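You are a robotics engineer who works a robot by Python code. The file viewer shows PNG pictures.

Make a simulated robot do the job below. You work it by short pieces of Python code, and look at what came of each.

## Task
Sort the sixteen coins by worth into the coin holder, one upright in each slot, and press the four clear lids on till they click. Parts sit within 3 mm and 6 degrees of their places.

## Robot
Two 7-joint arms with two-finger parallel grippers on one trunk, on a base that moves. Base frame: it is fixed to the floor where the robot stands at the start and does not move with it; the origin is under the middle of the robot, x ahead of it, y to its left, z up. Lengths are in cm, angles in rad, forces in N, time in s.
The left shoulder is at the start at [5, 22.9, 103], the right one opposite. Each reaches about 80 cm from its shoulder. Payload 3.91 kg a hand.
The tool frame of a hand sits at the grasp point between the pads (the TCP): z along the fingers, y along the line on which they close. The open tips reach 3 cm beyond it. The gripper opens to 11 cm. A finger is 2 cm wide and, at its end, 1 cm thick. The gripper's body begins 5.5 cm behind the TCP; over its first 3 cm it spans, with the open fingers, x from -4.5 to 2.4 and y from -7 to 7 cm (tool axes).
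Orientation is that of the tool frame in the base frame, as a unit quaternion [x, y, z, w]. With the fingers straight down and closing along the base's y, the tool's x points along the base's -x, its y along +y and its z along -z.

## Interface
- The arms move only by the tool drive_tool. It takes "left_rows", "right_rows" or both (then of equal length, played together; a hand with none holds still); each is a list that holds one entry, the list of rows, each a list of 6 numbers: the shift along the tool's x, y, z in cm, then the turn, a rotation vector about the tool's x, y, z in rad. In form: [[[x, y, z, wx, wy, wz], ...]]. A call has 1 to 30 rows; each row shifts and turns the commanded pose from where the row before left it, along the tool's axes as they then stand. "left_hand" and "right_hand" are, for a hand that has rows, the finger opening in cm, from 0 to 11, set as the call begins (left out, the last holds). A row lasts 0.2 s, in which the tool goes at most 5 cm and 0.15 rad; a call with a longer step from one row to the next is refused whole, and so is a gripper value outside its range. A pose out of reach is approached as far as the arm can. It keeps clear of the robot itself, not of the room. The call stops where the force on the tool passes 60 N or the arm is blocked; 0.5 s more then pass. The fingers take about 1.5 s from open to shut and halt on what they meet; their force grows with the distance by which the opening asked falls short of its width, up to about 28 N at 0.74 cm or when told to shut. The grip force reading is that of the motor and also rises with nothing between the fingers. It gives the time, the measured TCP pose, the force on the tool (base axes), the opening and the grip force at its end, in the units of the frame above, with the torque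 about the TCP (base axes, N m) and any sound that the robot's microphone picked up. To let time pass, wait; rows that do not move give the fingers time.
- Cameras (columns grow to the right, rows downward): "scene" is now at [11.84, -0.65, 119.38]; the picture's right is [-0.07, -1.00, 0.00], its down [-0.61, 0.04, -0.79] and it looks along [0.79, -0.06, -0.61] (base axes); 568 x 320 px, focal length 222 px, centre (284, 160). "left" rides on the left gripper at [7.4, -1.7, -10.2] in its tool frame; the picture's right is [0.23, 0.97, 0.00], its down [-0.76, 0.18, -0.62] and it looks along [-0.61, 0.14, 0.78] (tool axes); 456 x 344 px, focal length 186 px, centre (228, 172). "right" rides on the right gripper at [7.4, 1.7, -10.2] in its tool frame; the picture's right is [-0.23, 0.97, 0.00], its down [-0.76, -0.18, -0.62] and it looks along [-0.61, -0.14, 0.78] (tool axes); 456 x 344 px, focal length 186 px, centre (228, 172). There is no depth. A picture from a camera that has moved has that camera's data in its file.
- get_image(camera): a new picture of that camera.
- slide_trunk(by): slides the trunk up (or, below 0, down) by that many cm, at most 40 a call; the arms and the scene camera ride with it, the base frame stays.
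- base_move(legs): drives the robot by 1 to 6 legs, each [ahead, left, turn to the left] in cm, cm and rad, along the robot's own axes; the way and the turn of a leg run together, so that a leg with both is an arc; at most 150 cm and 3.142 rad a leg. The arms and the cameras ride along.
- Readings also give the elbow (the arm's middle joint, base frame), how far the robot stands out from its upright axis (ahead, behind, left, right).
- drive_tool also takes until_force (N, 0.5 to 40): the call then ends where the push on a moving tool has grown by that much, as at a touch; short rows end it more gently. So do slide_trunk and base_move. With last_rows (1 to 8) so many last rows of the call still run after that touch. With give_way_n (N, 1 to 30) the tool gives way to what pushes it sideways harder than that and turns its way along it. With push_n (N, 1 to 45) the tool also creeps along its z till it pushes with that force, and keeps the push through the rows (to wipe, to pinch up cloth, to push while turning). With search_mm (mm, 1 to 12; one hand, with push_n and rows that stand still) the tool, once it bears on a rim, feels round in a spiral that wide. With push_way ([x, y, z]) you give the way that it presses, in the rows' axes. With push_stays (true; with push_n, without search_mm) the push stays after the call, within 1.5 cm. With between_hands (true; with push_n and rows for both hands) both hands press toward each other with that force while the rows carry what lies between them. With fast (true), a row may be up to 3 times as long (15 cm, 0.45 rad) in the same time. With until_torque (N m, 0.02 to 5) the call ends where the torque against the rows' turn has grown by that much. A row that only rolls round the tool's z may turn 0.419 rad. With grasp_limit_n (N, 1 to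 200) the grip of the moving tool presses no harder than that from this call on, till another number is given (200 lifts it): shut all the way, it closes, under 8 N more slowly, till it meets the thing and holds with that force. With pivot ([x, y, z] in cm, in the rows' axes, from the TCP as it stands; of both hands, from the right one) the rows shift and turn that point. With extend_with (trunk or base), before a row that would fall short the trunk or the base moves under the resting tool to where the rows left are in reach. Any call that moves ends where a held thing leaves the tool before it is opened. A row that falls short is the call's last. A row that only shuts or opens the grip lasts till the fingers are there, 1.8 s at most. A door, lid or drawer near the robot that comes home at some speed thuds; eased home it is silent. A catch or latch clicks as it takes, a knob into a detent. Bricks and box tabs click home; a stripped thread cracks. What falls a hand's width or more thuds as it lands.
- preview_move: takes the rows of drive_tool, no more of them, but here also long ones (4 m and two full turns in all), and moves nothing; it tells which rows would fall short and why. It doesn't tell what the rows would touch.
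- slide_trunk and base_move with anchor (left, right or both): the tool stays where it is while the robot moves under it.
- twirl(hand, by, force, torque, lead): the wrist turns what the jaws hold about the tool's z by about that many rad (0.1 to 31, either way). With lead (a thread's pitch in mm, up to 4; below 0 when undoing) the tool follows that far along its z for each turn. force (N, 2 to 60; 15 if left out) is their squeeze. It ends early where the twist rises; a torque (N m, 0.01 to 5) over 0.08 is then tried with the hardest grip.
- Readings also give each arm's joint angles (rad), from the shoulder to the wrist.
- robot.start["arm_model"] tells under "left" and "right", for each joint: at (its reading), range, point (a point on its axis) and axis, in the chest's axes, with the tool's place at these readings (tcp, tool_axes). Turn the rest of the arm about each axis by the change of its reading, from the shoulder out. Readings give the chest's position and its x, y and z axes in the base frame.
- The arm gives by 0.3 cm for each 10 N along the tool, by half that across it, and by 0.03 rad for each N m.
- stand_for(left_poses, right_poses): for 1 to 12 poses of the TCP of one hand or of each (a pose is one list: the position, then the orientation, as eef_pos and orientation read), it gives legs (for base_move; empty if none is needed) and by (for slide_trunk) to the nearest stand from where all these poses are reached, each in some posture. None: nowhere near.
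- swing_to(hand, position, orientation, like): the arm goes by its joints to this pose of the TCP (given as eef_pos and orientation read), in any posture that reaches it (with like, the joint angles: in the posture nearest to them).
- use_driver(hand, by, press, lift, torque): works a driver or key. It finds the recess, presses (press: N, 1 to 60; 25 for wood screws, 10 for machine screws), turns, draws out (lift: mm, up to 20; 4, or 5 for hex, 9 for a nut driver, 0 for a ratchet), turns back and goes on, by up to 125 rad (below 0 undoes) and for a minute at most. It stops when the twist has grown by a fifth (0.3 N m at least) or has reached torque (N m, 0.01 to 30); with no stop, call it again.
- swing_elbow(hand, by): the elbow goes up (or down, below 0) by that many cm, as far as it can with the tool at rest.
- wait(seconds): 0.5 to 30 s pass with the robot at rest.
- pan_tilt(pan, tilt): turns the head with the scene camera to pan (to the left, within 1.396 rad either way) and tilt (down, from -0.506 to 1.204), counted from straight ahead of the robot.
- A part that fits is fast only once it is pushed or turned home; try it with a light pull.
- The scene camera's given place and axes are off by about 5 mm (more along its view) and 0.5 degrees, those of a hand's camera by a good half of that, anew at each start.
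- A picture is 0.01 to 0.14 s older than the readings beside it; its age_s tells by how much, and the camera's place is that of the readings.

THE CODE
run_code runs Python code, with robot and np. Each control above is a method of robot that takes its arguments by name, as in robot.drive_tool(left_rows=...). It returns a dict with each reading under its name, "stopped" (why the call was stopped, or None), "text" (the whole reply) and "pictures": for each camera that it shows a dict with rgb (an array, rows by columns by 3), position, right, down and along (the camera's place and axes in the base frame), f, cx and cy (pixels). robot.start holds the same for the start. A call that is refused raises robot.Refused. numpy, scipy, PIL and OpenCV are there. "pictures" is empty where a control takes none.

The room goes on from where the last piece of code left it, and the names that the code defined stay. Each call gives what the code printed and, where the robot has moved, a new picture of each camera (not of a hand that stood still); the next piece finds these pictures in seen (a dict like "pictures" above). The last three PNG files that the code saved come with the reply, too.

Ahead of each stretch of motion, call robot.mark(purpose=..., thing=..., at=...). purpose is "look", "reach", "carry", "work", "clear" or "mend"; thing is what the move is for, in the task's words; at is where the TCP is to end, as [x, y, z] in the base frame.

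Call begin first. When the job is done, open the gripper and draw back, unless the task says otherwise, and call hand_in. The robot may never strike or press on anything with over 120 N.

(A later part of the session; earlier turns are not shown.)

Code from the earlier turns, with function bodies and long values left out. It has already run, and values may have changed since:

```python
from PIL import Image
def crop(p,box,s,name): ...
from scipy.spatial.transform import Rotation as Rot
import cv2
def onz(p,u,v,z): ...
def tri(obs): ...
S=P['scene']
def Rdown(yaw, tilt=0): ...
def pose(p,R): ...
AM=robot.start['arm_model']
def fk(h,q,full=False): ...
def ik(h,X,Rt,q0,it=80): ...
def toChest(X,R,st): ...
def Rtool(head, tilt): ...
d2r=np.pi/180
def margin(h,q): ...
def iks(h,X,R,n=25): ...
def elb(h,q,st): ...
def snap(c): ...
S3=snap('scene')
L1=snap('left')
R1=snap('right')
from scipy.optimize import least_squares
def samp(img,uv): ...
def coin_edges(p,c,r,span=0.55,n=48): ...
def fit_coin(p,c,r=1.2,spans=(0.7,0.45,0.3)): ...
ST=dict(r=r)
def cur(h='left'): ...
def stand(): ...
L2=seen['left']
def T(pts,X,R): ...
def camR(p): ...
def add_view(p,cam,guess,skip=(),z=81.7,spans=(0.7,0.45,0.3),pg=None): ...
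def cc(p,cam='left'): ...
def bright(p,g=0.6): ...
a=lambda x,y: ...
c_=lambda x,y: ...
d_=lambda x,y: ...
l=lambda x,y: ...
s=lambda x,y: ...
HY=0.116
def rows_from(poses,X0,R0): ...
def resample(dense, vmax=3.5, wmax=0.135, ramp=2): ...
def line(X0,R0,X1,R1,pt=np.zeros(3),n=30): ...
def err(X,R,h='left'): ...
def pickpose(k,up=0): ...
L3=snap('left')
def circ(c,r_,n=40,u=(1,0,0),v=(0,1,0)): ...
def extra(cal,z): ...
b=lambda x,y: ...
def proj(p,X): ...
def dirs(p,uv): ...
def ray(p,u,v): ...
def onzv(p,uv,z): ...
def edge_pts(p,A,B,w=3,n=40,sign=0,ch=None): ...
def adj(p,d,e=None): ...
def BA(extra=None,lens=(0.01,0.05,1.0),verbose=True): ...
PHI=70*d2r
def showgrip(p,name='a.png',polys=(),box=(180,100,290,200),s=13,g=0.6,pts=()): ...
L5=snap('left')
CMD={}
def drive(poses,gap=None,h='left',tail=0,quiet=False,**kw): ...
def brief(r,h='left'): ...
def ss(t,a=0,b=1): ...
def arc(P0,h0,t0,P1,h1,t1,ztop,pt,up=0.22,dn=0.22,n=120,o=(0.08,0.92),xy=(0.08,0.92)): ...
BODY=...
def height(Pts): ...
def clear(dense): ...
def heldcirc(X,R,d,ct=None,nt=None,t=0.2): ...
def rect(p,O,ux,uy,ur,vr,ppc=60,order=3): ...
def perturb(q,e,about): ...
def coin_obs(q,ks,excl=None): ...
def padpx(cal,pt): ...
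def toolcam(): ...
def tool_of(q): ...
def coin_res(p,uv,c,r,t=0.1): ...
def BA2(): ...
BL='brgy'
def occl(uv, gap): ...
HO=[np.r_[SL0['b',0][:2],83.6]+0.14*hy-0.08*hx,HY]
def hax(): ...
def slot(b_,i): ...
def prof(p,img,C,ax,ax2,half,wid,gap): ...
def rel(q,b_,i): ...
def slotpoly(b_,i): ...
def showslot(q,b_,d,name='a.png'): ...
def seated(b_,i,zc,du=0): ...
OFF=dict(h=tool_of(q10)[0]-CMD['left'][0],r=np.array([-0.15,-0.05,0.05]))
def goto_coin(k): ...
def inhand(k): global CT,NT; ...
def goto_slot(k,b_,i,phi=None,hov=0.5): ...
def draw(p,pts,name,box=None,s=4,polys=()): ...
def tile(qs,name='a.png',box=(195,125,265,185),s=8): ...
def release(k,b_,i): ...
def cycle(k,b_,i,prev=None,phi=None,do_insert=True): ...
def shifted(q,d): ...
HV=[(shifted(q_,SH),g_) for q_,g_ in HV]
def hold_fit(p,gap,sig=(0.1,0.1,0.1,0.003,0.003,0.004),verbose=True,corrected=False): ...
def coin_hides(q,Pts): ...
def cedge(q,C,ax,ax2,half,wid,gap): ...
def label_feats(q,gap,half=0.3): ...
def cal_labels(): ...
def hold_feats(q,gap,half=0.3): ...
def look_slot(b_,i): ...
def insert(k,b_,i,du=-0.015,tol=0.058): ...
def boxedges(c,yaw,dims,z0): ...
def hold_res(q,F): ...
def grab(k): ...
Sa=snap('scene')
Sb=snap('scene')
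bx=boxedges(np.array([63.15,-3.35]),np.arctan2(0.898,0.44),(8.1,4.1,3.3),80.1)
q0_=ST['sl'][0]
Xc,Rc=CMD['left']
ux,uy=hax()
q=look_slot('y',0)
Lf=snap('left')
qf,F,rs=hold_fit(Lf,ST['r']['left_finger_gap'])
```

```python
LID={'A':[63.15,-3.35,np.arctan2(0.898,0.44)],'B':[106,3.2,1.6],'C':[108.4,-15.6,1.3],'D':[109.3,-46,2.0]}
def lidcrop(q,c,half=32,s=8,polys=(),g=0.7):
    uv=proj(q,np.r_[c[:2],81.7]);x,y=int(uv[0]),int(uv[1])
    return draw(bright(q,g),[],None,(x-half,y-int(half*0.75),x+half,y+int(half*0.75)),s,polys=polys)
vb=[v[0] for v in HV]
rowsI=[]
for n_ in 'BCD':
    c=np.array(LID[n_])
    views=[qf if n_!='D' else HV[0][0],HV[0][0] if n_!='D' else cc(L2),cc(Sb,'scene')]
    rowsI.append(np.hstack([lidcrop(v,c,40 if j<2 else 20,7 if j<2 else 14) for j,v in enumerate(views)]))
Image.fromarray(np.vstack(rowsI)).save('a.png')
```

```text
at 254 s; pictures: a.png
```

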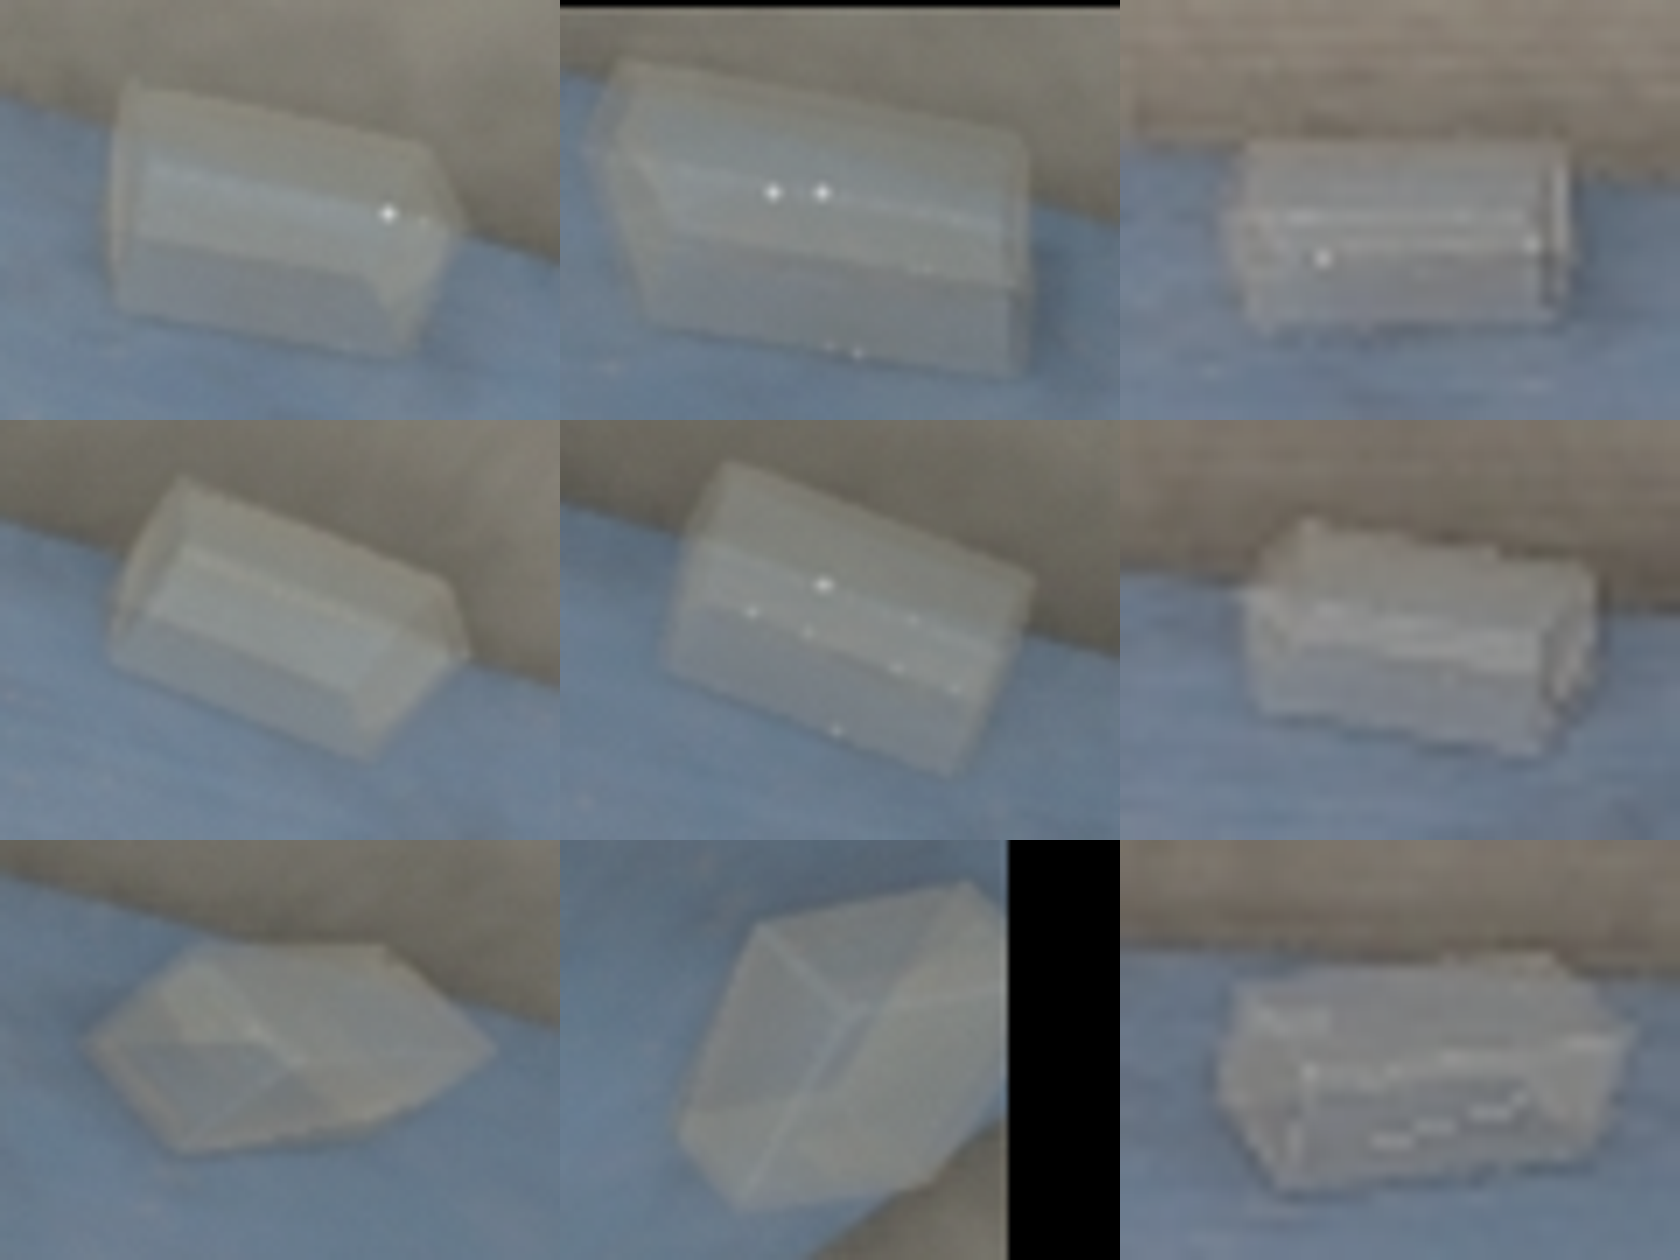

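```python
def px(q,c,half,s,x,y):
    uv=proj(q,np.r_[c[:2],81.7]);return int(uv[0])-half+x/s,int(uv[1])-int(half*0.75)+y/s
ZT=80.15
init={}
for n_,q_,a_,b_ in[('B',qf,(115,308),(408,360)),('C',qf,(108,662-420),(372,762-420)),('D',HV[0][0],(183,1155-840),(375,1133-840))]:
    c=np.array(LID[n_]);A=onz(q_,*px(q_,c,40,7,*a_),ZT);B=onz(q_,*px(q_,c,40,7,*b_),ZT);t=(A-B)/np.linalg.norm(A-B);nrm=np.array([t[1],-t[0],0])
    init[n_]=np.r_[((A+B)/2+nrm*2.05)[:2],np.arctan2(t[1],t[0])];print(n_,A,B,np.linalg.norm(A-B),init[n_])
init['A']=np.array(LID['A'])
def boxpts(c,yaw,dims,z0): e=boxedges(c,yaw,dims,z0);return np.array(e[0]+e[1])
def hull_edges(q,Pts):
    uv=proj(q,Pts);idx=cv2.convexHull(uv.astype(np.float32),returnPoints=False).ravel();return [(idx[i],idx[(i+1)%len(idx)]) for i in range(len(idx))]
def edge_obs(q,Pts,edges,w=3.0,mask=None,step=3.0,thr=5):
    uv=proj(q,Pts);img=q['rgb'].astype(float);out=[];H,W=img.shape[:2];ss_=np.linspace(-w,w,int(w*8)+1)
    for i,j in edges:
        Ln=np.linalg.norm(uv[j]-uv[i])
        if Ln<7: continue
        t=(uv[j]-uv[i])/Ln;nv=np.array([-t[1],t[0]])
        for a_ in np.arange(3,Ln-2.9,step):
            c=uv[i]+t*a_;G=c+ss_[:,None,None]*nv+np.linspace(-1.5,1.5,4)[None,:,None]*t
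            if G[...,0].min()<1 or G[...,1].min()<1 or G[...,0].max()>W-1 or G[...,1].max()>H-1: continue
            if mask is not None and mask(G).any(): continue
            I=np.stack([samp(img[...,ch],G).mean(1) for ch in range(3)],-1);g=np.linalg.norm(np.gradient(I,axis=0),axis=1)*4
            m=np.argmax(g*np.exp(-0.5*(ss_/(w*0.9))**2))
            if g[m]<thr or m<2 or m>len(ss_)-3: continue
            ww=np.clip(g-0.6*g[m],0,None)*(np.abs(ss_-ss_[m])<1.3);out.append((i,j,c+nv*(ww@ss_)/ww.sum()))
    return out
def edge_res(q,Pts,obs):
    if not obs: return np.zeros(0)
    uv=proj(q,Pts);i=np.array([o[0] for o in obs]);j=np.array([o[1] for o in obs]);p=np.array([o[2] for o in obs])
    t=uv[j]-uv[i];t/=np.linalg.norm(t,axis=1)[:,None];d=p-uv[i];return d[:,0]*-t[:,1]+d[:,1]*t[:,0]
hv=[v[0] for v in HV]
VW={'A':[cc(S3,'scene'),cc(Sb,'scene'),cc(L1)],'B':hv[::4]+[qf,cc(S3,'scene')],'C':hv[::4]+[qf,cc(S3,'scene')],'D':hv[::3]+[cc(L2),cc(S3,'scene')]}
x=np.r_[np.concatenate([init[n_] for n_ in 'ABCD']),8.1,4.1,3.2,ZT]
for w in(4,2.5,2):
    ob={}
    for a_,n_ in enumerate('ABCD'):
        Pts=boxpts(x[3*a_:3*a_+2],x[3*a_+2],x[12:15],x[15]);ob[n_]=[edge_obs(q_,Pts,hull_edges(q_,Pts),w if q_['f']<200 else min(w,2.5)) for q_ in VW[n_]]
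    def f(x): return np.concatenate([edge_res(q_,boxpts(x[3*a_:3*a_+2],x[3*a_+2],x[12:15],x[15]),o) for a_,n_ in enumerate('ABCD') for q_,o in zip(VW[n_],ob[n_])]+[[(x[15]-ZT)/0.02]])
    s_=least_squares(f,x,loss='cauchy',f_scale=0.4);x=s_.x
print(x,np.median(np.abs(s_.fun)),len(s_.fun))
LID={n_:x[3*a_:3*a_+3].copy() for a_,n_ in enumerate('ABCD')};LD=x[12:15].copy();ZT=x[15]
rowsI=[]
for n_ in 'BCD':
    c=LID[n_];views=[qf if n_!='D' else HV[0][0],HV[0][0] if n_!='D' else cc(L2),cc(Sb,'scene')]
    rowsI.append(np.hstack([lidcrop(v,c,40 if j<2 else 20,7 if j<2 else 14,polys=boxedges(c,c[2],LD,ZT)) for j,v in enumerate(views)]))
Image.fromarray(np.vstack(rowsI)).save('a.png')
# wall and table's far edge
Sq=cc(S3,'scene');print(onz(Sq,130+335/5,70+152/5,ZT),onz(Sq,130+1522/5,70+238/5,ZT),onz(Sq,53,241,ZT),onz(Sq,500,306,ZT))
```

```text
B [101.848   6.463  80.15 ] [104.269  -1.124  80.15 ] 7.964290860178474 [105.012   3.293   1.88 ]
C [106.929 -11.179  80.15 ] [106.544 -19.257  80.15 ] 8.087706265239815 [108.784 -15.316   1.523]
D [105.766 -43.455  80.15 ] [109.855 -50.842  80.15 ] 8.442948668444883 [109.604 -46.156   2.076]
[ 63.342  -3.125   1.124 105.628   3.249   1.886 109.391 -15.52    1.502 109.991 -46.511   2.038   8.05    4.      3.316  79.863] 0.254756203874936 1633
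[110.803  16.887  79.863] [120.757 -71.729  79.863] [49.587  9.803 79.863] [ 59.314 -67.451  79.863]
at 254 s; pictures: a.png
```

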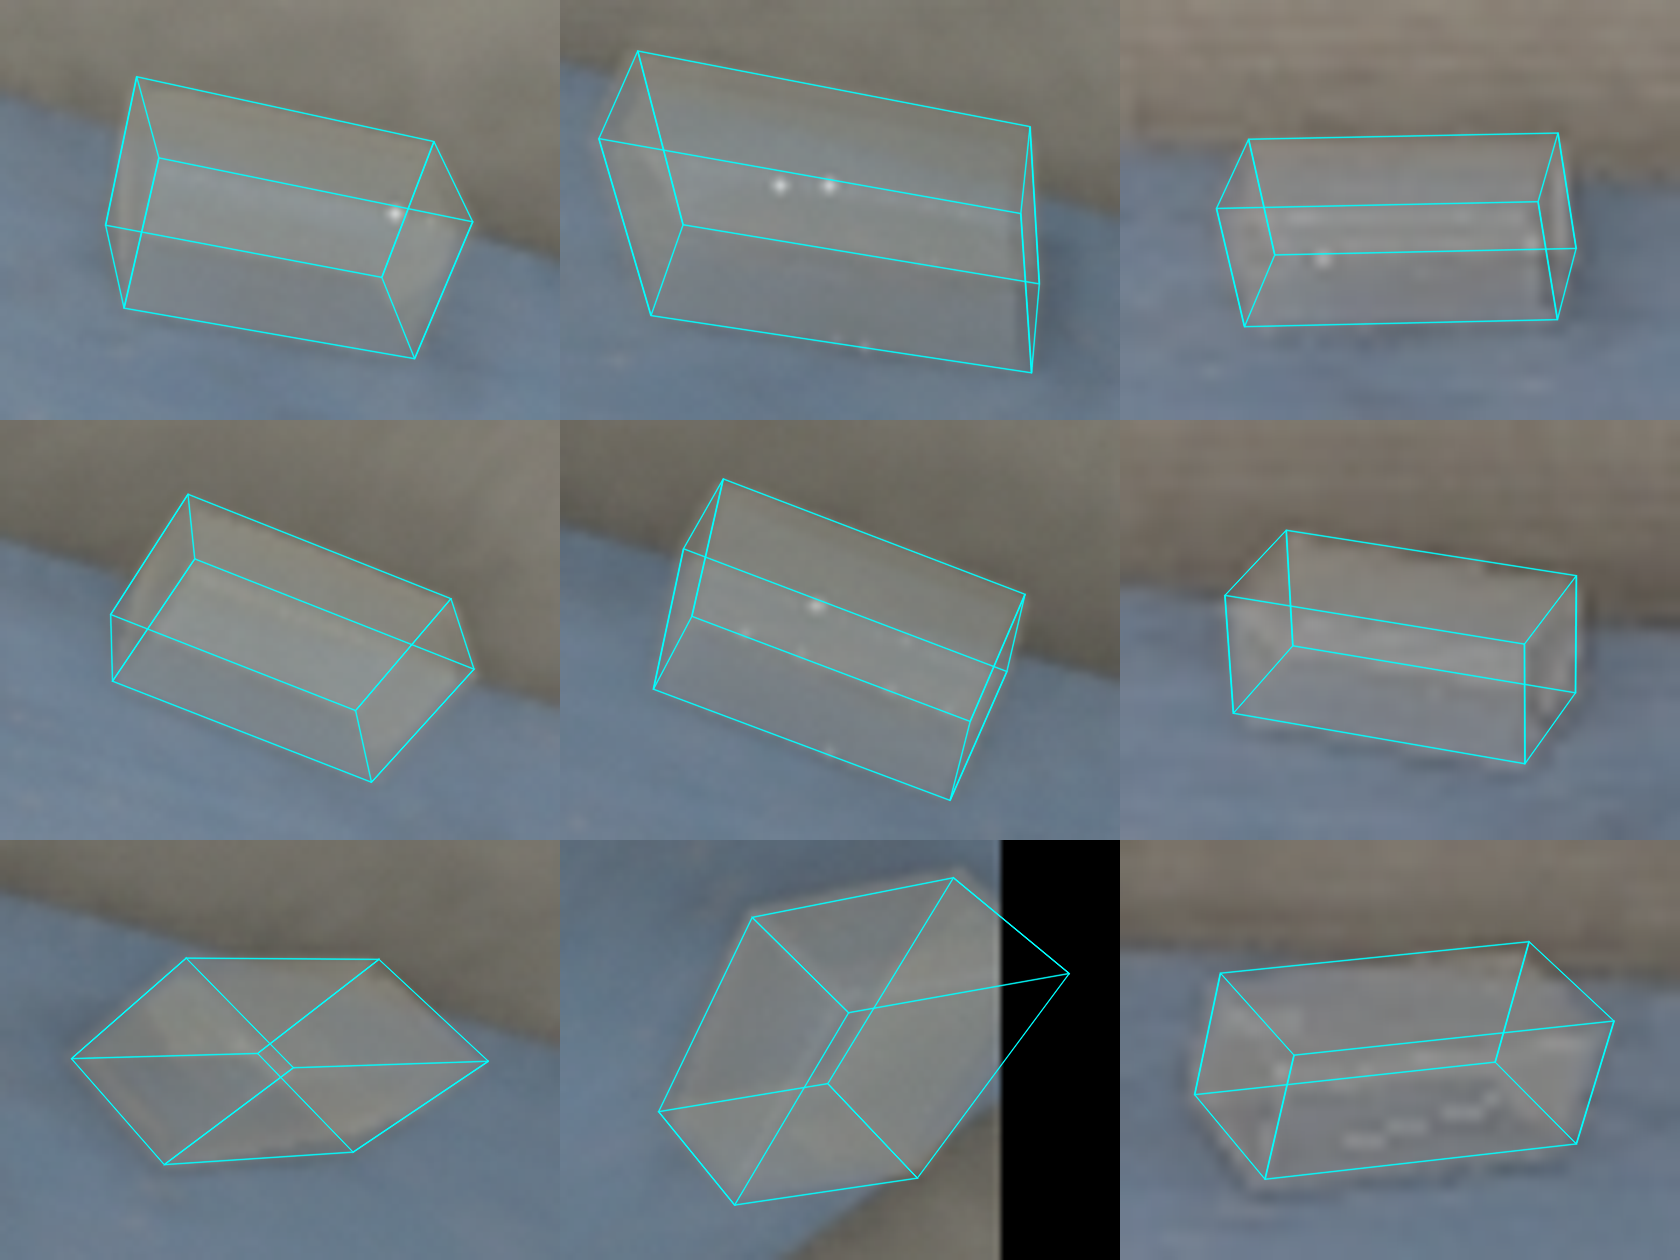

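```python
print('wall foot',onz(S,690/3,632/3,0),onz(S,1080/3,585/3,0),onz(S,1400/3,538/3,0))
a1=draw(bright(L2,0.5),[],None,(0,40,160,344),3);a2=draw(bright(L3,0.5),[],None,(0,40,160,344),3);a3=draw(bright(L5,0.5),[],None,(0,40,160,344),3)
Image.fromarray(np.hstack([a1,a2,a3])).save('a.png')
draw(bright(R1,0.5),[],'b.png',(150,0,456,120),5)
draw(bright(Sb,0.5),[],'c.png',(0,220,568,320),3)
```

```text
wall foot [112.124  28.839   0.   ] [119.863 -64.084   0.   ] [ 130.198 -153.852    0.   ]
at 254 s; pictures: a.png, b.png, c.png
```

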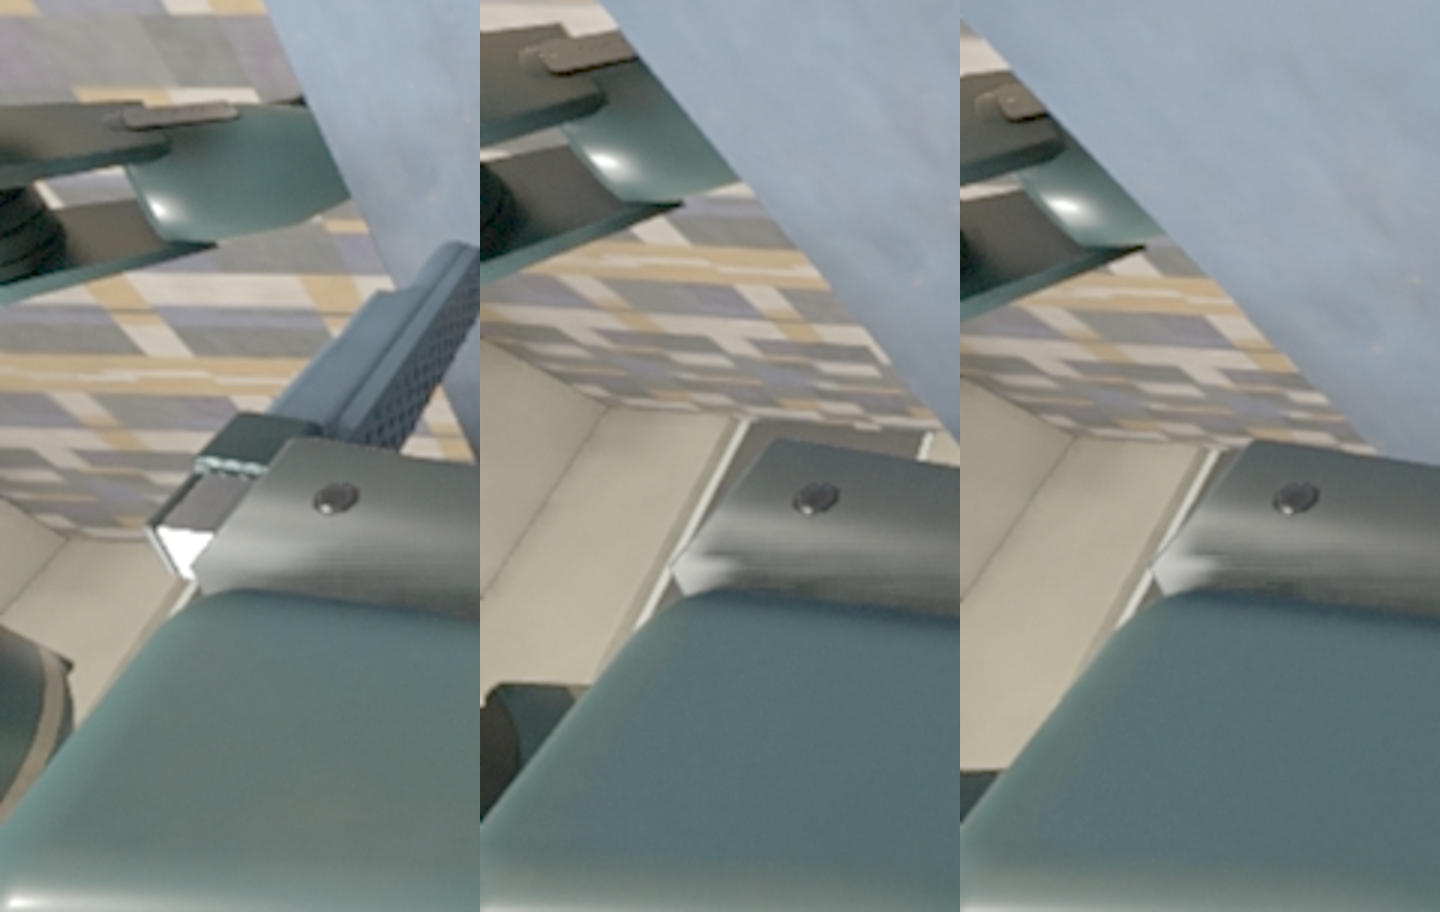

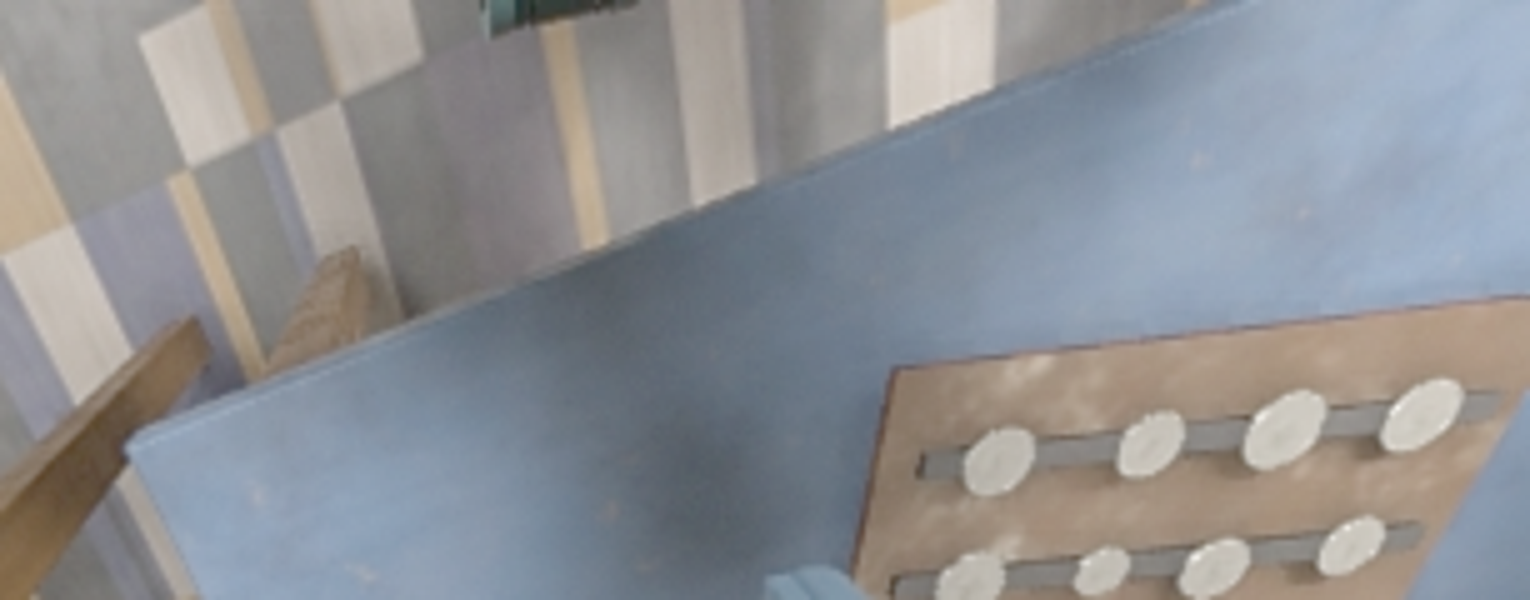

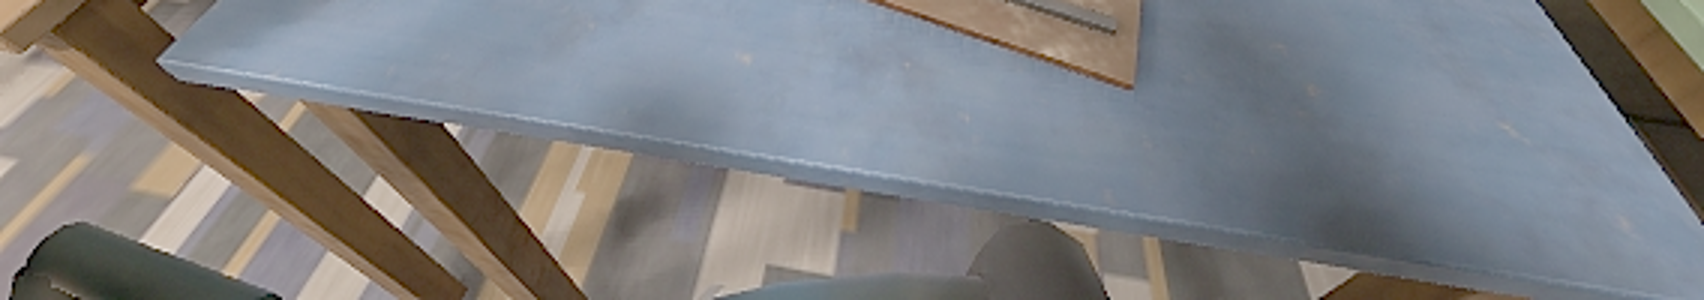

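```python
A=lambda x,y:(cc(L2),x/3,40+y/3);B=lambda x,y:(cc(L3),(x-480)/3,40+y/3);C=lambda x,y:(cc(L5),(x-960)/3,40+y/3)
b0=np.array([28.5,-40.1,0])
for nm,o in dict(plate_tip=[A(215,245),B(683,204),C(1146,247)],handle_l=[A(122,122),B(540,62),C(1000,108)],near_plate=[A(170,150),B(603,100),C(1060,140)],shell_top=[A(127,168),B(565,128),C(1018,178)],shell_low=[A(165,240),B(620,198),C(1085,243)]).items():
    X,e=tri(o);print(nm,(X-b0).round(1),np.round(e,1).ravel())
for nm,uv in dict(shell_a=(348,198),shell_b=(305,105),shell_c=(290,222)).items():
    print(nm,[(onz(*A(*uv),z)-b0).round(0).tolist() for z in(20,40,60)])
for uv in((493,36),(636,4)):
    print([(onz(cc(R1,'right'),150+uv[0]/5,uv[1]/5,z)-b0).round(0).tolist() for z in(20,40,60,80,100,110)])
for pose_ in [[95,-15.5,83.6]]:
    print(robot.stand_for(left_poses=[pose(np.r_[LID[n_][:2],82.2]-Rtool(LID[n_][2]-np.pi/2,35*d2r)@[0,0,1.9],Rot.from_matrix(Rtool(LID[n_][2]-np.pi/2,35*d2r))) for n_ in 'BCD'])['text'])
```

```text
plate_tip [  1.  -18.   60.9] [-0.1  0.   0.5 -0.1 -0.4  0.1]
handle_l [-2.4 -7.8 59.5] [-0.8 -0.4  1.3  0.2 -0.2  0.2]
near_plate [ 1.  -9.3 60.4] [-1.3 -0.6  0.8 -0.6  0.9  1.2]
shell_top [-0.1 -9.6 63.6] [ 0.  -0.1 -0.1  0.6  0.1 -0.5]
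shell_low [ -2.7 -17.2  61.9] [-0.9 -0.3  1.7  0.3 -0.6  0. ]
shell_a [[-10.0, -36.0, 20.0], [2.0, -24.0, 40.0], [14.0, -12.0, 60.0]]
shell_b [[-12.0, -21.0, 20.0], [1.0, -13.0, 40.0], [14.0, -5.0, 60.0]]
shell_c [[-22.0, -41.0, 20.0], [-7.0, -28.0, 40.0], [8.0, -15.0, 60.0]]
[[20.0, -17.0, 20.0], [21.0, -19.0, 40.0], [22.0, -21.0, 60.0], [22.0, -23.0, 80.0], [23.0, -25.0, 100.0], [23.0, -26.0, 110.0]]
[[21.0, -6.0, 20.0], [22.0, -10.0, 40.0], [22.0, -14.0, 60.0], [23.0, -18.0, 80.0], [23.0, -22.0, 100.0], [24.0, -25.0, 110.0]]
legs: [[7.5, 0.0, 0.0], [0.0, 0.0, -1.047]]
by: -10.0
at 254 s; pictures: scene
```

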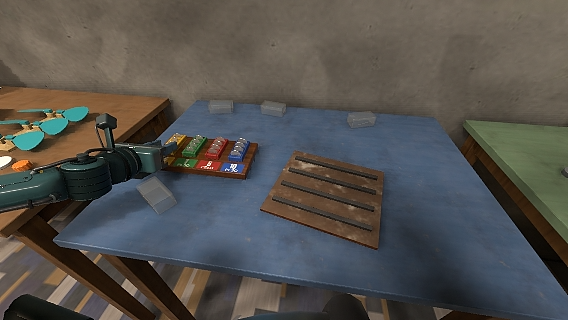

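```python
CL=np.array([0,0,1.9]);GH=2.15
def blockc(b_): ux,uy=hax();return slot(b_,0)+ux*2.7+[0,0,-1.42]
def ikpath(seq,st,q,n=8,show=True):
    rg=np.array(AM['left']['range']);mid=rg.mean(1);worst=9
    for (n0,P0,h0,t0),(n1,P1,h1,t1) in zip(seq,seq[1:]):
        for t in np.linspace(0,1,n+1)[1:]:
            R=Rtool(h0+(h1-h0)*t,t0+(t1-t0)*t);X=P0+(P1-P0)*t-R@CL+[0,0,5*np.sin(np.pi*t)]
            q,e=ik('left',*toChest(X,R,st),q)
        if show: print('  ',n1,q.round(2),'e %.2f'%e,'m %.2f'%margin('left',q),(Rot.from_euler('z',st[2]).apply(fk('left',q,True)[2][3])+[st[0],st[1],st[3]]).round(0))
    return q
st=stand();q0=np.array(ST['r']['left_joint angles']);Xc,Rc=CMD['left'];tl=35*d2r
s0=('now',Xc+Rc@CL,HY,PHI)
def lp(n_,flip=0,tl=tl): return (n_,np.r_[LID[n_][:2],80+GH],LID[n_][2]-np.pi/2+flip,tl)
def bp(b_,sg=-1,tl=tl): return (b_,blockc(b_)+[0,0,GH],HY+sg*np.pi/2,tl)
print('A, -');qa=ikpath([s0,lp('A'),bp('y')],st,q0)
print('A, - blue');ikpath([s0,lp('A'),bp('b')],st,q0)
print('A, +');ikpath([s0,lp('A'),bp('b',1)],st,q0)
for st2 in[(33.5,-42,-0.6,103),(34,-46,-0.7,103)]:
  for sg in(-1,1):
    print(st2,sg)
    qs=[q for q in iks('left',*toChest(lp('C')[1]-Rtool(*lp('C')[2:])@CL,Rtool(*lp('C')[2:]),st2),20) if q[5]<0 and q[1]<1.5 and q[0]>0.8 and q[2]<0]
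    q1=max(qs,key=lambda q:margin('left',q))
    ikpath([lp('C'),lp('B'),bp('g',sg),lp('C'),bp('r',sg),lp('D'),bp('b',sg)],st2,q1)
```

```text
A, -
   A [ 0.88  1.94 -1.18  2.34  1.55 -0.61 -2.97] e 3.29 m 0.03 [ 26.  12. 110.]
   y [ 0.97  0.94 -0.44  1.02  1.57 -1.87 -2.97] e 32.99 m 0.03 [50.  7. 94.]
A, - blue
   A [ 0.88  1.94 -1.18  2.34  1.55 -0.61 -2.97] e 3.29 m 0.03 [ 26.  12. 110.]
   b [ 0.94  0.77 -0.58  1.42  1.57 -1.67 -2.97] e 23.57 m 0.03 [53.  4. 91.]
A, +
   A [ 0.88  1.94 -1.18  2.34  1.55 -0.61 -2.97] e 3.29 m 0.03 [ 26.  12. 110.]
   b [ 1.62  0.45 -1.7   1.32  1.28 -1.98 -0.65] e 0.01 m 0.03 [ 62.  -5. 104.]
(33.5, -42, -0.6, 103) -1
Traceback (most recent call last):
  File "code66", line 23, in <module>
    q1=max(qs,key=lambda q:margin('left',q))
ValueError: max() iterable argument is empty
at 254 s; pictures: none, as the robot has not moved
```

```python
tl=-20*d2r
def lp(n_,tl=tl): return (n_,np.r_[LID[n_][:2],80+GH],LID[n_][2]+np.pi/2,tl)
def bp(b_,tl=tl): return (b_,blockc(b_)+[0,0,GH],HY+np.pi/2,tl)
qa=ikpath([s0,lp('A'),bp('b')],st,q0,n=14)
for st2 in[(34,-42,-0.5,103),(34,-44,-0.6,103),(34.5,-47,-0.6,103),(34,-44,-0.75,103)]:
    sh=np.array(st2[:2])+Rot.from_euler('z',st2[2]).apply([5,22.9,0])[:2]
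    print(st2,'edge dist',((np.array([49.6,9.8])-st2[:2])@[0.994,0.111]).round(1),'shoulder',sh,[np.linalg.norm(lp(n_)[1]-Rtool(*lp(n_)[2:])@[0,0,20.9]-np.r_[sh,103]).round(1) for n_ in 'BCD'])
    q1,e=ik('left',*toChest(bp('b')[1]-Rtool(*bp('b')[2:])@CL,Rtool(*bp('b')[2:]),st2),qa)
    ikpath([bp('b'),lp('D'),bp('r'),lp('C'),bp('g'),lp('B'),bp('y')],st2,q1)
```

```text
A [ 1.55  1.73 -1.6   2.27  1.51 -1.19  0.1 ] e 0.00 m 0.24 [ 30.  14. 103.]
   b [ 1.55  0.9  -1.51  1.44  1.83 -1.4  -0.94] e 0.00 m 0.61 [ 54.   6. 103.]
(34, -42, -0.5, 103) edge dist 21.3 shoulder [ 49.367 -24.3  ] [np.float64(55.6), np.float64(53.7), np.float64(59.9)]
   D [ 1.53  0.32 -1.48  0.53  1.16 -1.44  1.19] e 0.00 m 0.49 [ 80. -32. 102.]
   r [ 1.52  2.08 -1.52  1.92  1.91 -1.42 -1.13] e 0.00 m 0.48 [ 51.   7. 104.]
   C [ 1.43  1.22 -1.4   1.13  1.39 -1.25  0.35] e 0.00 m 0.75 [ 74.  -5. 102.]
   g [ 1.5   2.14 -1.51  1.78  1.95 -1.48 -1.34] e 0.00 m 0.43 [ 49.   7. 104.]
   B [ 1.32  1.46 -1.32  0.99  1.42 -1.23  0.37] e 0.00 m 0.77 [ 69.  -0. 102.]
   y [ 1.47  2.16 -1.51  1.59  1.98 -1.53 -1.54] e 0.00 m 0.41 [ 49.   7. 105.]
(34, -44, -0.6, 103) edge dist 21.5 shoulder [ 51.057 -27.923] [np.float64(55.9), np.float64(52.8), np.float64(56.9)]
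   D [ 1.47  0.63 -1.39  0.88  1.1  -1.52  1.3 ] e 0.01 m 0.49 [ 82. -29. 101.]
   r [ 1.51  2.26 -1.52  1.88  1.94 -1.45 -1.26] e 0.00 m 0.30 [ 50.   3. 104.]
   C [ 1.32  1.42 -1.31  1.19  1.43 -1.23  0.31] e 0.00 m 0.77 [ 73.  -6. 102.]
   g [ 1.48  2.3  -1.53  1.71  1.97 -1.5  -1.46] e 0.00 m 0.27 [ 49.   3. 105.]
   B [ 1.18  1.62 -1.27  0.97  1.54 -1.18  0.28] e 0.00 m 0.83 [ 69.  -3. 103.]
   y [ 1.45  2.29 -1.54  1.49  2.   -1.55 -1.66] e 0.00 m 0.28 [ 50.   3. 105.]
(34.5, -47, -0.6, 103) edge dist 21.3 shoulder [ 51.557 -30.923] [np.float64(57.1), np.float64(53.1), np.float64(55.4)]
   D [ 1.44  0.74 -1.36  1.01  1.08 -1.54  1.32] e 0.00 m 0.47 [ 82. -28. 100.]
   r [ 1.5   2.29 -1.53  1.81  1.95 -1.48 -1.35] e 0.00 m 0.28 [ 50.   0. 104.]
   C [ 1.29  1.47 -1.29  1.16  1.47 -1.22  0.23] e 0.00 m 0.79 [ 73.  -8. 102.]
   g [ 1.47  2.3  -1.53  1.61  1.99 -1.52 -1.56] e 0.00 m 0.26 [ 50.   0. 105.]
   B [ 1.16  1.62 -1.25  0.86  1.59 -1.17  0.17] e 0.00 m 0.83 [ 70.  -6. 103.]
   y [ 1.43  2.27 -1.55  1.37  2.02 -1.57 -1.77] e 0.00 m 0.29 [ 51.   0. 106.]
(34, -44, -0.75, 103) edge dist 21.5 shoulder [ 53.268 -30.653] [np.float64(55.5), np.float64(51.4), np.float64(53.8)]
   D [ 1.37  0.92 -1.25  1.12  1.05 -1.59  1.37] e 0.00 m 0.42 [ 84. -27.  99.]
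   r [ 1.51  2.49 -1.54  1.87  1.96 -1.47 -1.35] e 0.00 m 0.07 [ 50.   0. 105.]
   C [ 1.17  1.69 -1.27  1.27  1.55 -1.15  0.29] e 0.00 m 0.86 [ 73.  -7. 104.]
   g [ 1.48  2.51 -1.56  1.67  1.99 -1.52 -1.56] e 0.00 m 0.06 [ 50.   0. 105.]
   B [ 1.09  1.85 -1.4   1.    1.77 -1.05  0.22] e 0.00 m 0.71 [ 70.  -4. 106.]
   y [ 1.47  2.48 -1.57  1.44  2.   -1.58 -1.76] e 0.00 m 0.09 [ 50.   0. 105.]
at 254 s; pictures: none, as the robot has not moved
```

```python
TL=-20*d2r;GH=2.0;ZT=80.05
def height(Pts):
    Pts=np.atleast_2d(Pts);z=np.full(len(Pts),80.);ux,uy=hax();d=Pts-slot('b',0);u=d@ux;v=d@uy
    z[(u>-5.6)&(u<8.2)&(v>-4)&(v<22.5)]=82.2
    z[(u>-1.6)&(u<7.0)&(v>-2.2)&(v<20.8)]=85.5
    z[(Pts[:,0]>63)&(Pts[:,0]<89)&(Pts[:,1]<-25)&(Pts[:,1]>-53)]=81.5
    for n_,c in LID.items():
        d=Pts[:,:2]-c[:2];la=np.array([np.cos(c[2]),np.sin(c[2])]);z[(np.abs(d@la)<4.3)&(np.abs(d@[la[1],-la[0]])<2.3)]=83.4
    z[(Pts[:,:2]-[110.8,16.9])@[0.994,0.111]>0.8]=200
    return z
TIPS=lambda g:np.array([[x,sy*(g/2+t),3] for x in(-1,1) for sy in(-1,1) for t in(0,1.1)])
def clear(dense,extra=None):
    B=BODY if extra is None else np.vstack([BODY,extra])
    c=[(lambda Q:(Q[:,2]-height(Q)).min())(T(B,X,R)) for X,R in dense];return round(float(min(c)),2),int(np.argmin(c)),len(c)
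def lidpose(n_): c=LID[n_];return np.r_[c[:2],ZT+GH],c[2]+np.pi/2
OFF['l']=np.array([-0.15,-0.05,0.03])
Pl,hl=lidpose('A');Xc,Rc=CMD['left']
dense=arc(Xc+Rc@CL,HY,PHI,Pl+[0,0,4.2]-OFF['l'],hl,TL,91,CL,up=0.12,dn=0.2,o=(0.07,0.95),xy=(0.1,0.9))
poses=resample(dense,wmax=0.145);print(len(poses),clear(dense[4:]),clear(dense[12:],TIPS(9.8)))
print(np.array([X+R@CL for X,R in poses])[:5])
print(robot.preview_move(left_rows=[rows_from(poses,*CMD['left'])])['text'])
```

```text
24 (1.96, 0, 116) (1.79, 0, 108)
[[76.368  3.43  86.018]
 [76.368  3.43  88.198]
 [76.213  3.352 90.001]
 [75.784  3.135 90.818]
 [75.212  2.847 91.   ]]
every row is in reach
at 254 s; pictures: scene
```

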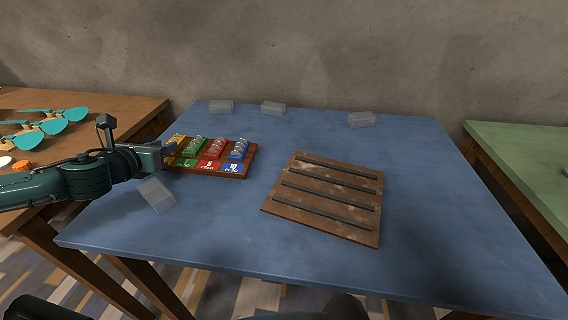

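```python
robot.mark(purpose="clear",thing="last coin in its slot",at=poses[1][0].tolist())
r=drive(poses[:2],quiet=True)
robot.mark(purpose="reach",thing="near clear lid",at=(poses[-1][0]-[0,0,4.2]).tolist())
r=drive(poses[2:],gap=9.8);ST['ht']=(hl,TL)
def fit_lid(q,c,gap,z0=None,free=False,ws=(4,2.5,2),dims=None):
    dims=LD if dims is None else dims;x=np.r_[c,ZT if z0 is None else z0,dims];x0=x.copy()
    mask=lambda G:occl2(G,gap)
    sg=np.array([1,1,0.1,0.1,0.1,0.1,0.1]) if free else np.array([1,1,0.1,0.08,1e-3,1e-3,1e-3])
    for w in ws:
        Pts=boxpts(x[:2],x[2],x[4:],x[3]);ob=edge_obs(q,Pts,hull_edges(q,Pts),w,mask=mask)
        def f(x):
            rs=edge_res(q,boxpts(x[:2],x[2],x[4:],x[3]),ob)/0.35;return np.r_[np.sign(rs)*np.sqrt(2*np.log1p(rs**2/2)),(x-x0)/sg]
        x=least_squares(f,x,x_scale=sg).x
    rs=edge_res(q,boxpts(x[:2],x[2],x[4:],x[3]),ob);print('  lid fit',x,'n',len(ob),'mad px %.2f'%np.median(np.abs(rs)));return x,ob
_MC={}
def occl2(uv,gap):
    key=round(gap,1)
    if key not in _MC:
        tc=toolcam();m=np.zeros((344,456),np.uint8)
        cv2.fillPoly(m,[np.array([[0,330],[62,232],[88,183],[360,229],[384,268],[456,340],[456,344],[0,344]])],1)
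        for sy in(-1,1):
            g0=gap/2
            for pts in([[x,sy*y,z] for x in(-1.05,1.05) for y in(g0,g0+1.2) for z in(3.05,-5)],[[x,sy*y,z] for x in(-1.05,1.05) for y in(g0,g0+1.8) for z in(0.9,-5)],[[x,sy*y,z] for x in(-1.2,1.3) for y in(g0,g0+2) for z in(-3.5,-5.5)]):
                cv2.fillConvexPoly(m,cv2.convexHull(np.round(proj(tc,np.array(pts))).astype(np.int32)),1)
        m=cv2.dilate(m,np.ones((3,3),np.uint8));m[:2]=1;m[:,:2]=1;m[:,-2:]=1;_MC[key]=m
    u=np.clip(uv[...,0].astype(int),0,455);v=np.clip(uv[...,1].astype(int),0,343);return _MC[key][v,u]>0
qA1=cc(snap('left'));xA,ob=fit_lid(qA1,LID['A'],9.8,free=True)
draw(bright(qA1,0.7),[],'a.png',(130,60,350,210),7,polys=boxedges(xA,xA[2],xA[4:],xA[3]))
draw(bright(qA1,0.7),[],'b.png',(130,60,350,210),7)
print(tool_of(qA1)[0]-CMD['left'][0])
```

```text
t 259.7 pos [62.97, -3.01, 88.13] F [0.6, 1.2, -0.9] gap 9.85 0.1 q [1.65, 1.71, -1.52, 2.26, 1.61, -1.34, 0.11] elb [30.8, 13.75, 102.72] chz 103.11
  lid fit [63.169 -3.03   1.099 80.089  8.121  4.073  3.239] n 90 mad px 0.20
[-0.174 -0.252  0.165]
at 260 s; pictures: scene, left, a.png, b.png
```

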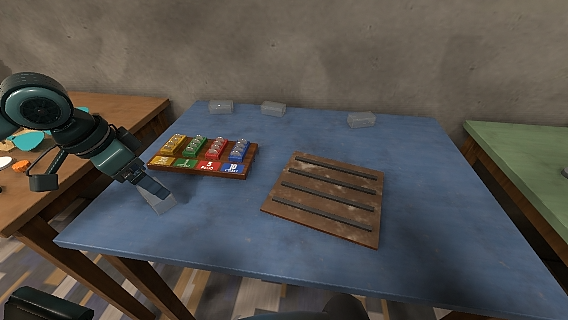

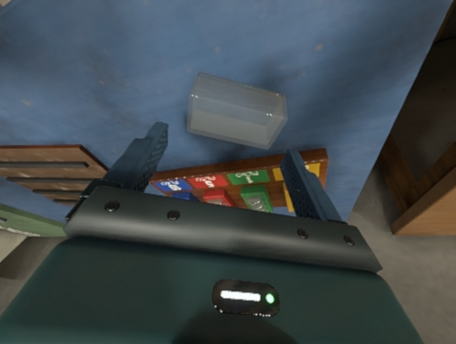

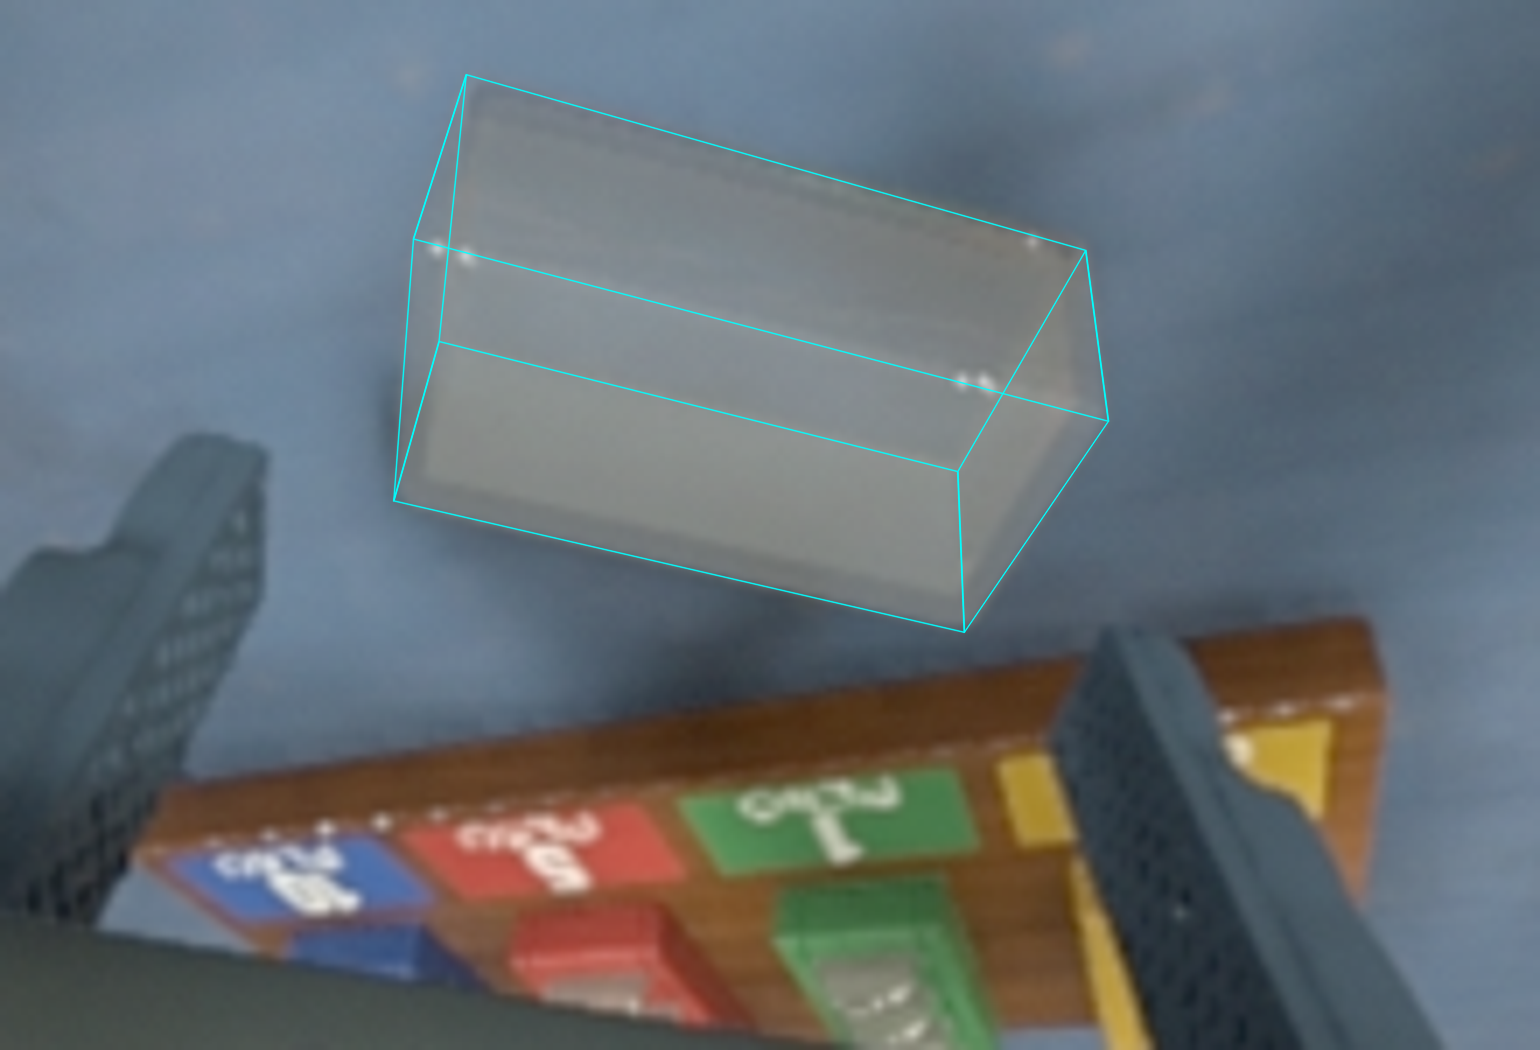

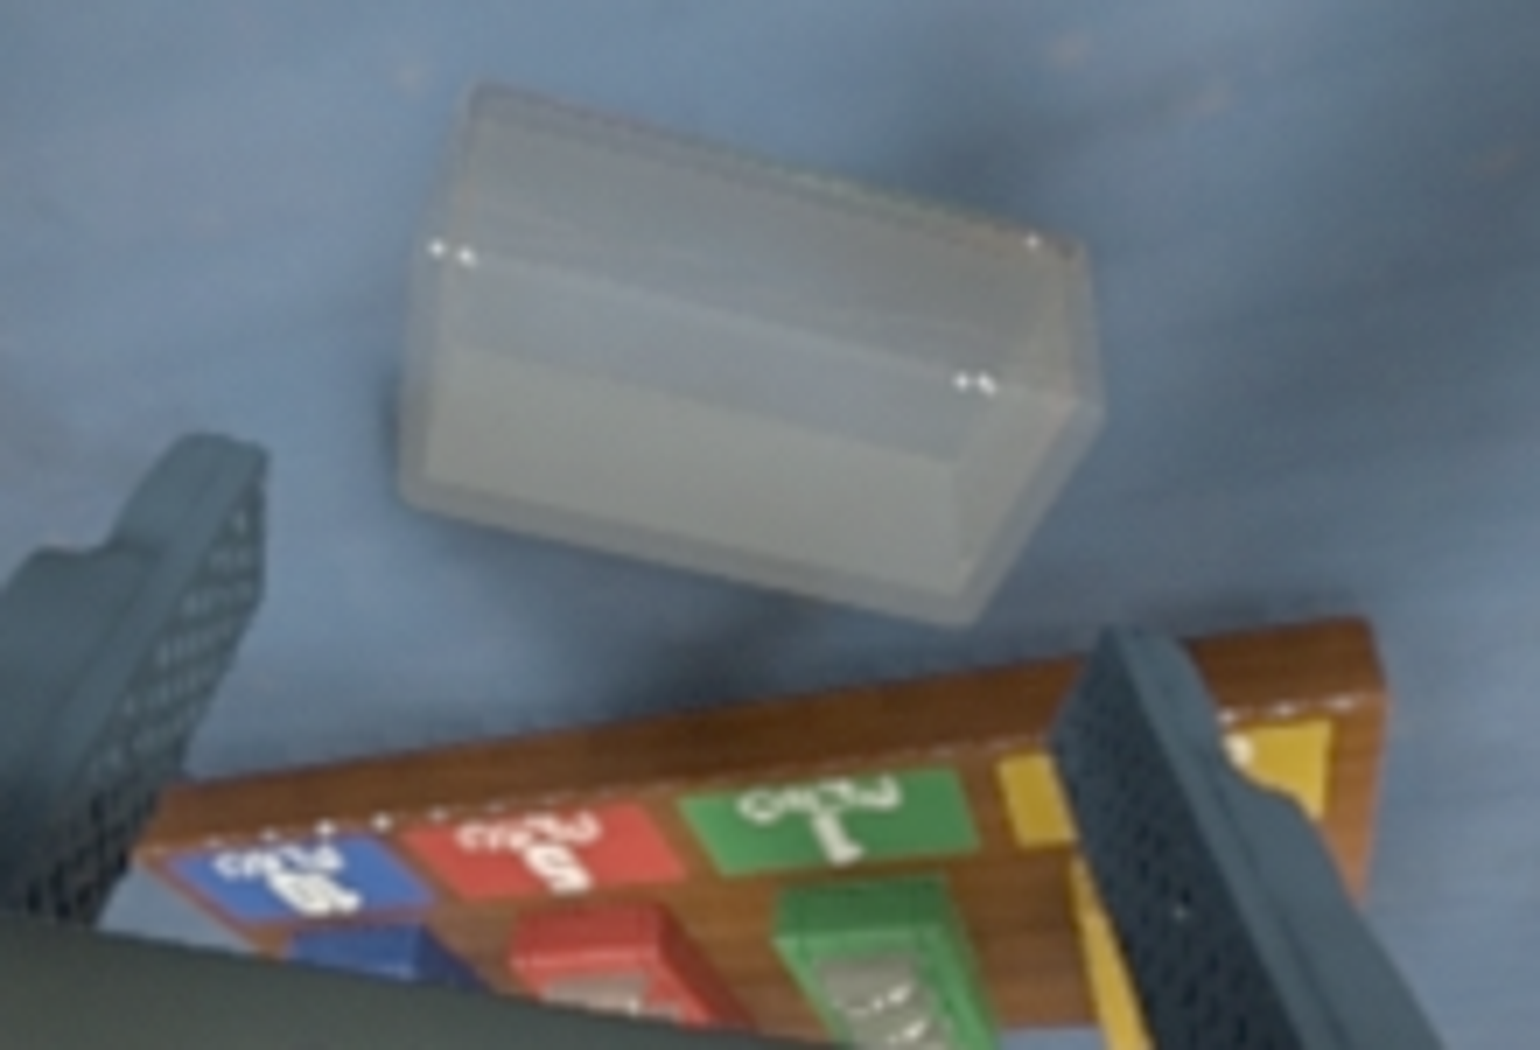

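```python
LD=xA[4:].copy()
def grab_lid(n_,q,x):
    X,R=tool_of(q);Xc,Rc=CMD['left']
    d=np.r_[x[:2],x[3]+GH]-(X+R@CL);dyaw=(x[2]+np.pi/2-np.arctan2(R[1,0],R[0,0])+np.pi)%(2*np.pi)-np.pi
    print('  to go',d,np.degrees(dyaw));assert np.linalg.norm(d[:2])<1.2 and -5<d[2]<-3.4 and abs(dyaw)<0.12
    P0=Xc+Rc@CL;poses=[]
    for a_,z_ in zip((0.4,0.85,1,1,1,1),(0.06,0.2,0.45,0.7,0.9,1)):
        Rn=Rot.from_euler('z',dyaw*a_).as_matrix()@Rc;poses.append((P0+d*[a_,a_,z_]-Rn@CL,Rn))
    r=drive(poses,quiet=True);assert not r['stopped'];ST['ht']=(ST['ht'][0]+dyaw,TL)
    r=drive([CMD['left']],gap=0,grasp_limit_n=25)
    q=cc(snap('left'));X,R=tool_of(q)
    x2,ob=fit_lid(q,np.r_[(X+R@CL)[:2],x[2]],r['left_finger_gap'],z0=x[3],ws=(3,2,2))
    Rl=Rot.from_euler('z',x2[2]).as_matrix();ST['lid']=(R.T@(np.r_[x2[:2],x2[3]]-X),R.T@Rl)
    print('  lid bottom centre in tool',ST['lid'][0],'long axis',ST['lid'][1][:,0],'up',ST['lid'][1][:,2])
    return q,x2
qA2,x2=grab_lid('A',qA1,xA)
draw(bright(qA2,0.7),[],'a.png',(130,90,350,220),7,polys=boxedges(x2,x2[2],x2[4:],x2[3]))
draw(bright(qA2,0.7),[],'b.png',(130,90,350,220),7)
```

```text
to go [-0.121  0.291 -4.286] -1.5239745545989898
t 262.2 pos [62.58, -2.54, 83.7] F [-0.4, 0.5, -0.4] gap 8.26 25.2 q [1.55, 1.73, -1.61, 2.26, 1.52, -1.19, 0.06] elb [30.03, 13.61, 103.25] chz 103.11
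  lid fit [63.21  -3.015  1.096 80.172  8.121  4.073  3.239] n 72 mad px 0.18
  lid bottom centre in tool [ 0.444 -0.012  3.824] long axis [-0.009  1.    -0.001] up [-0.33  -0.004 -0.944]
at 262 s; pictures: scene, left, a.png, b.png
```

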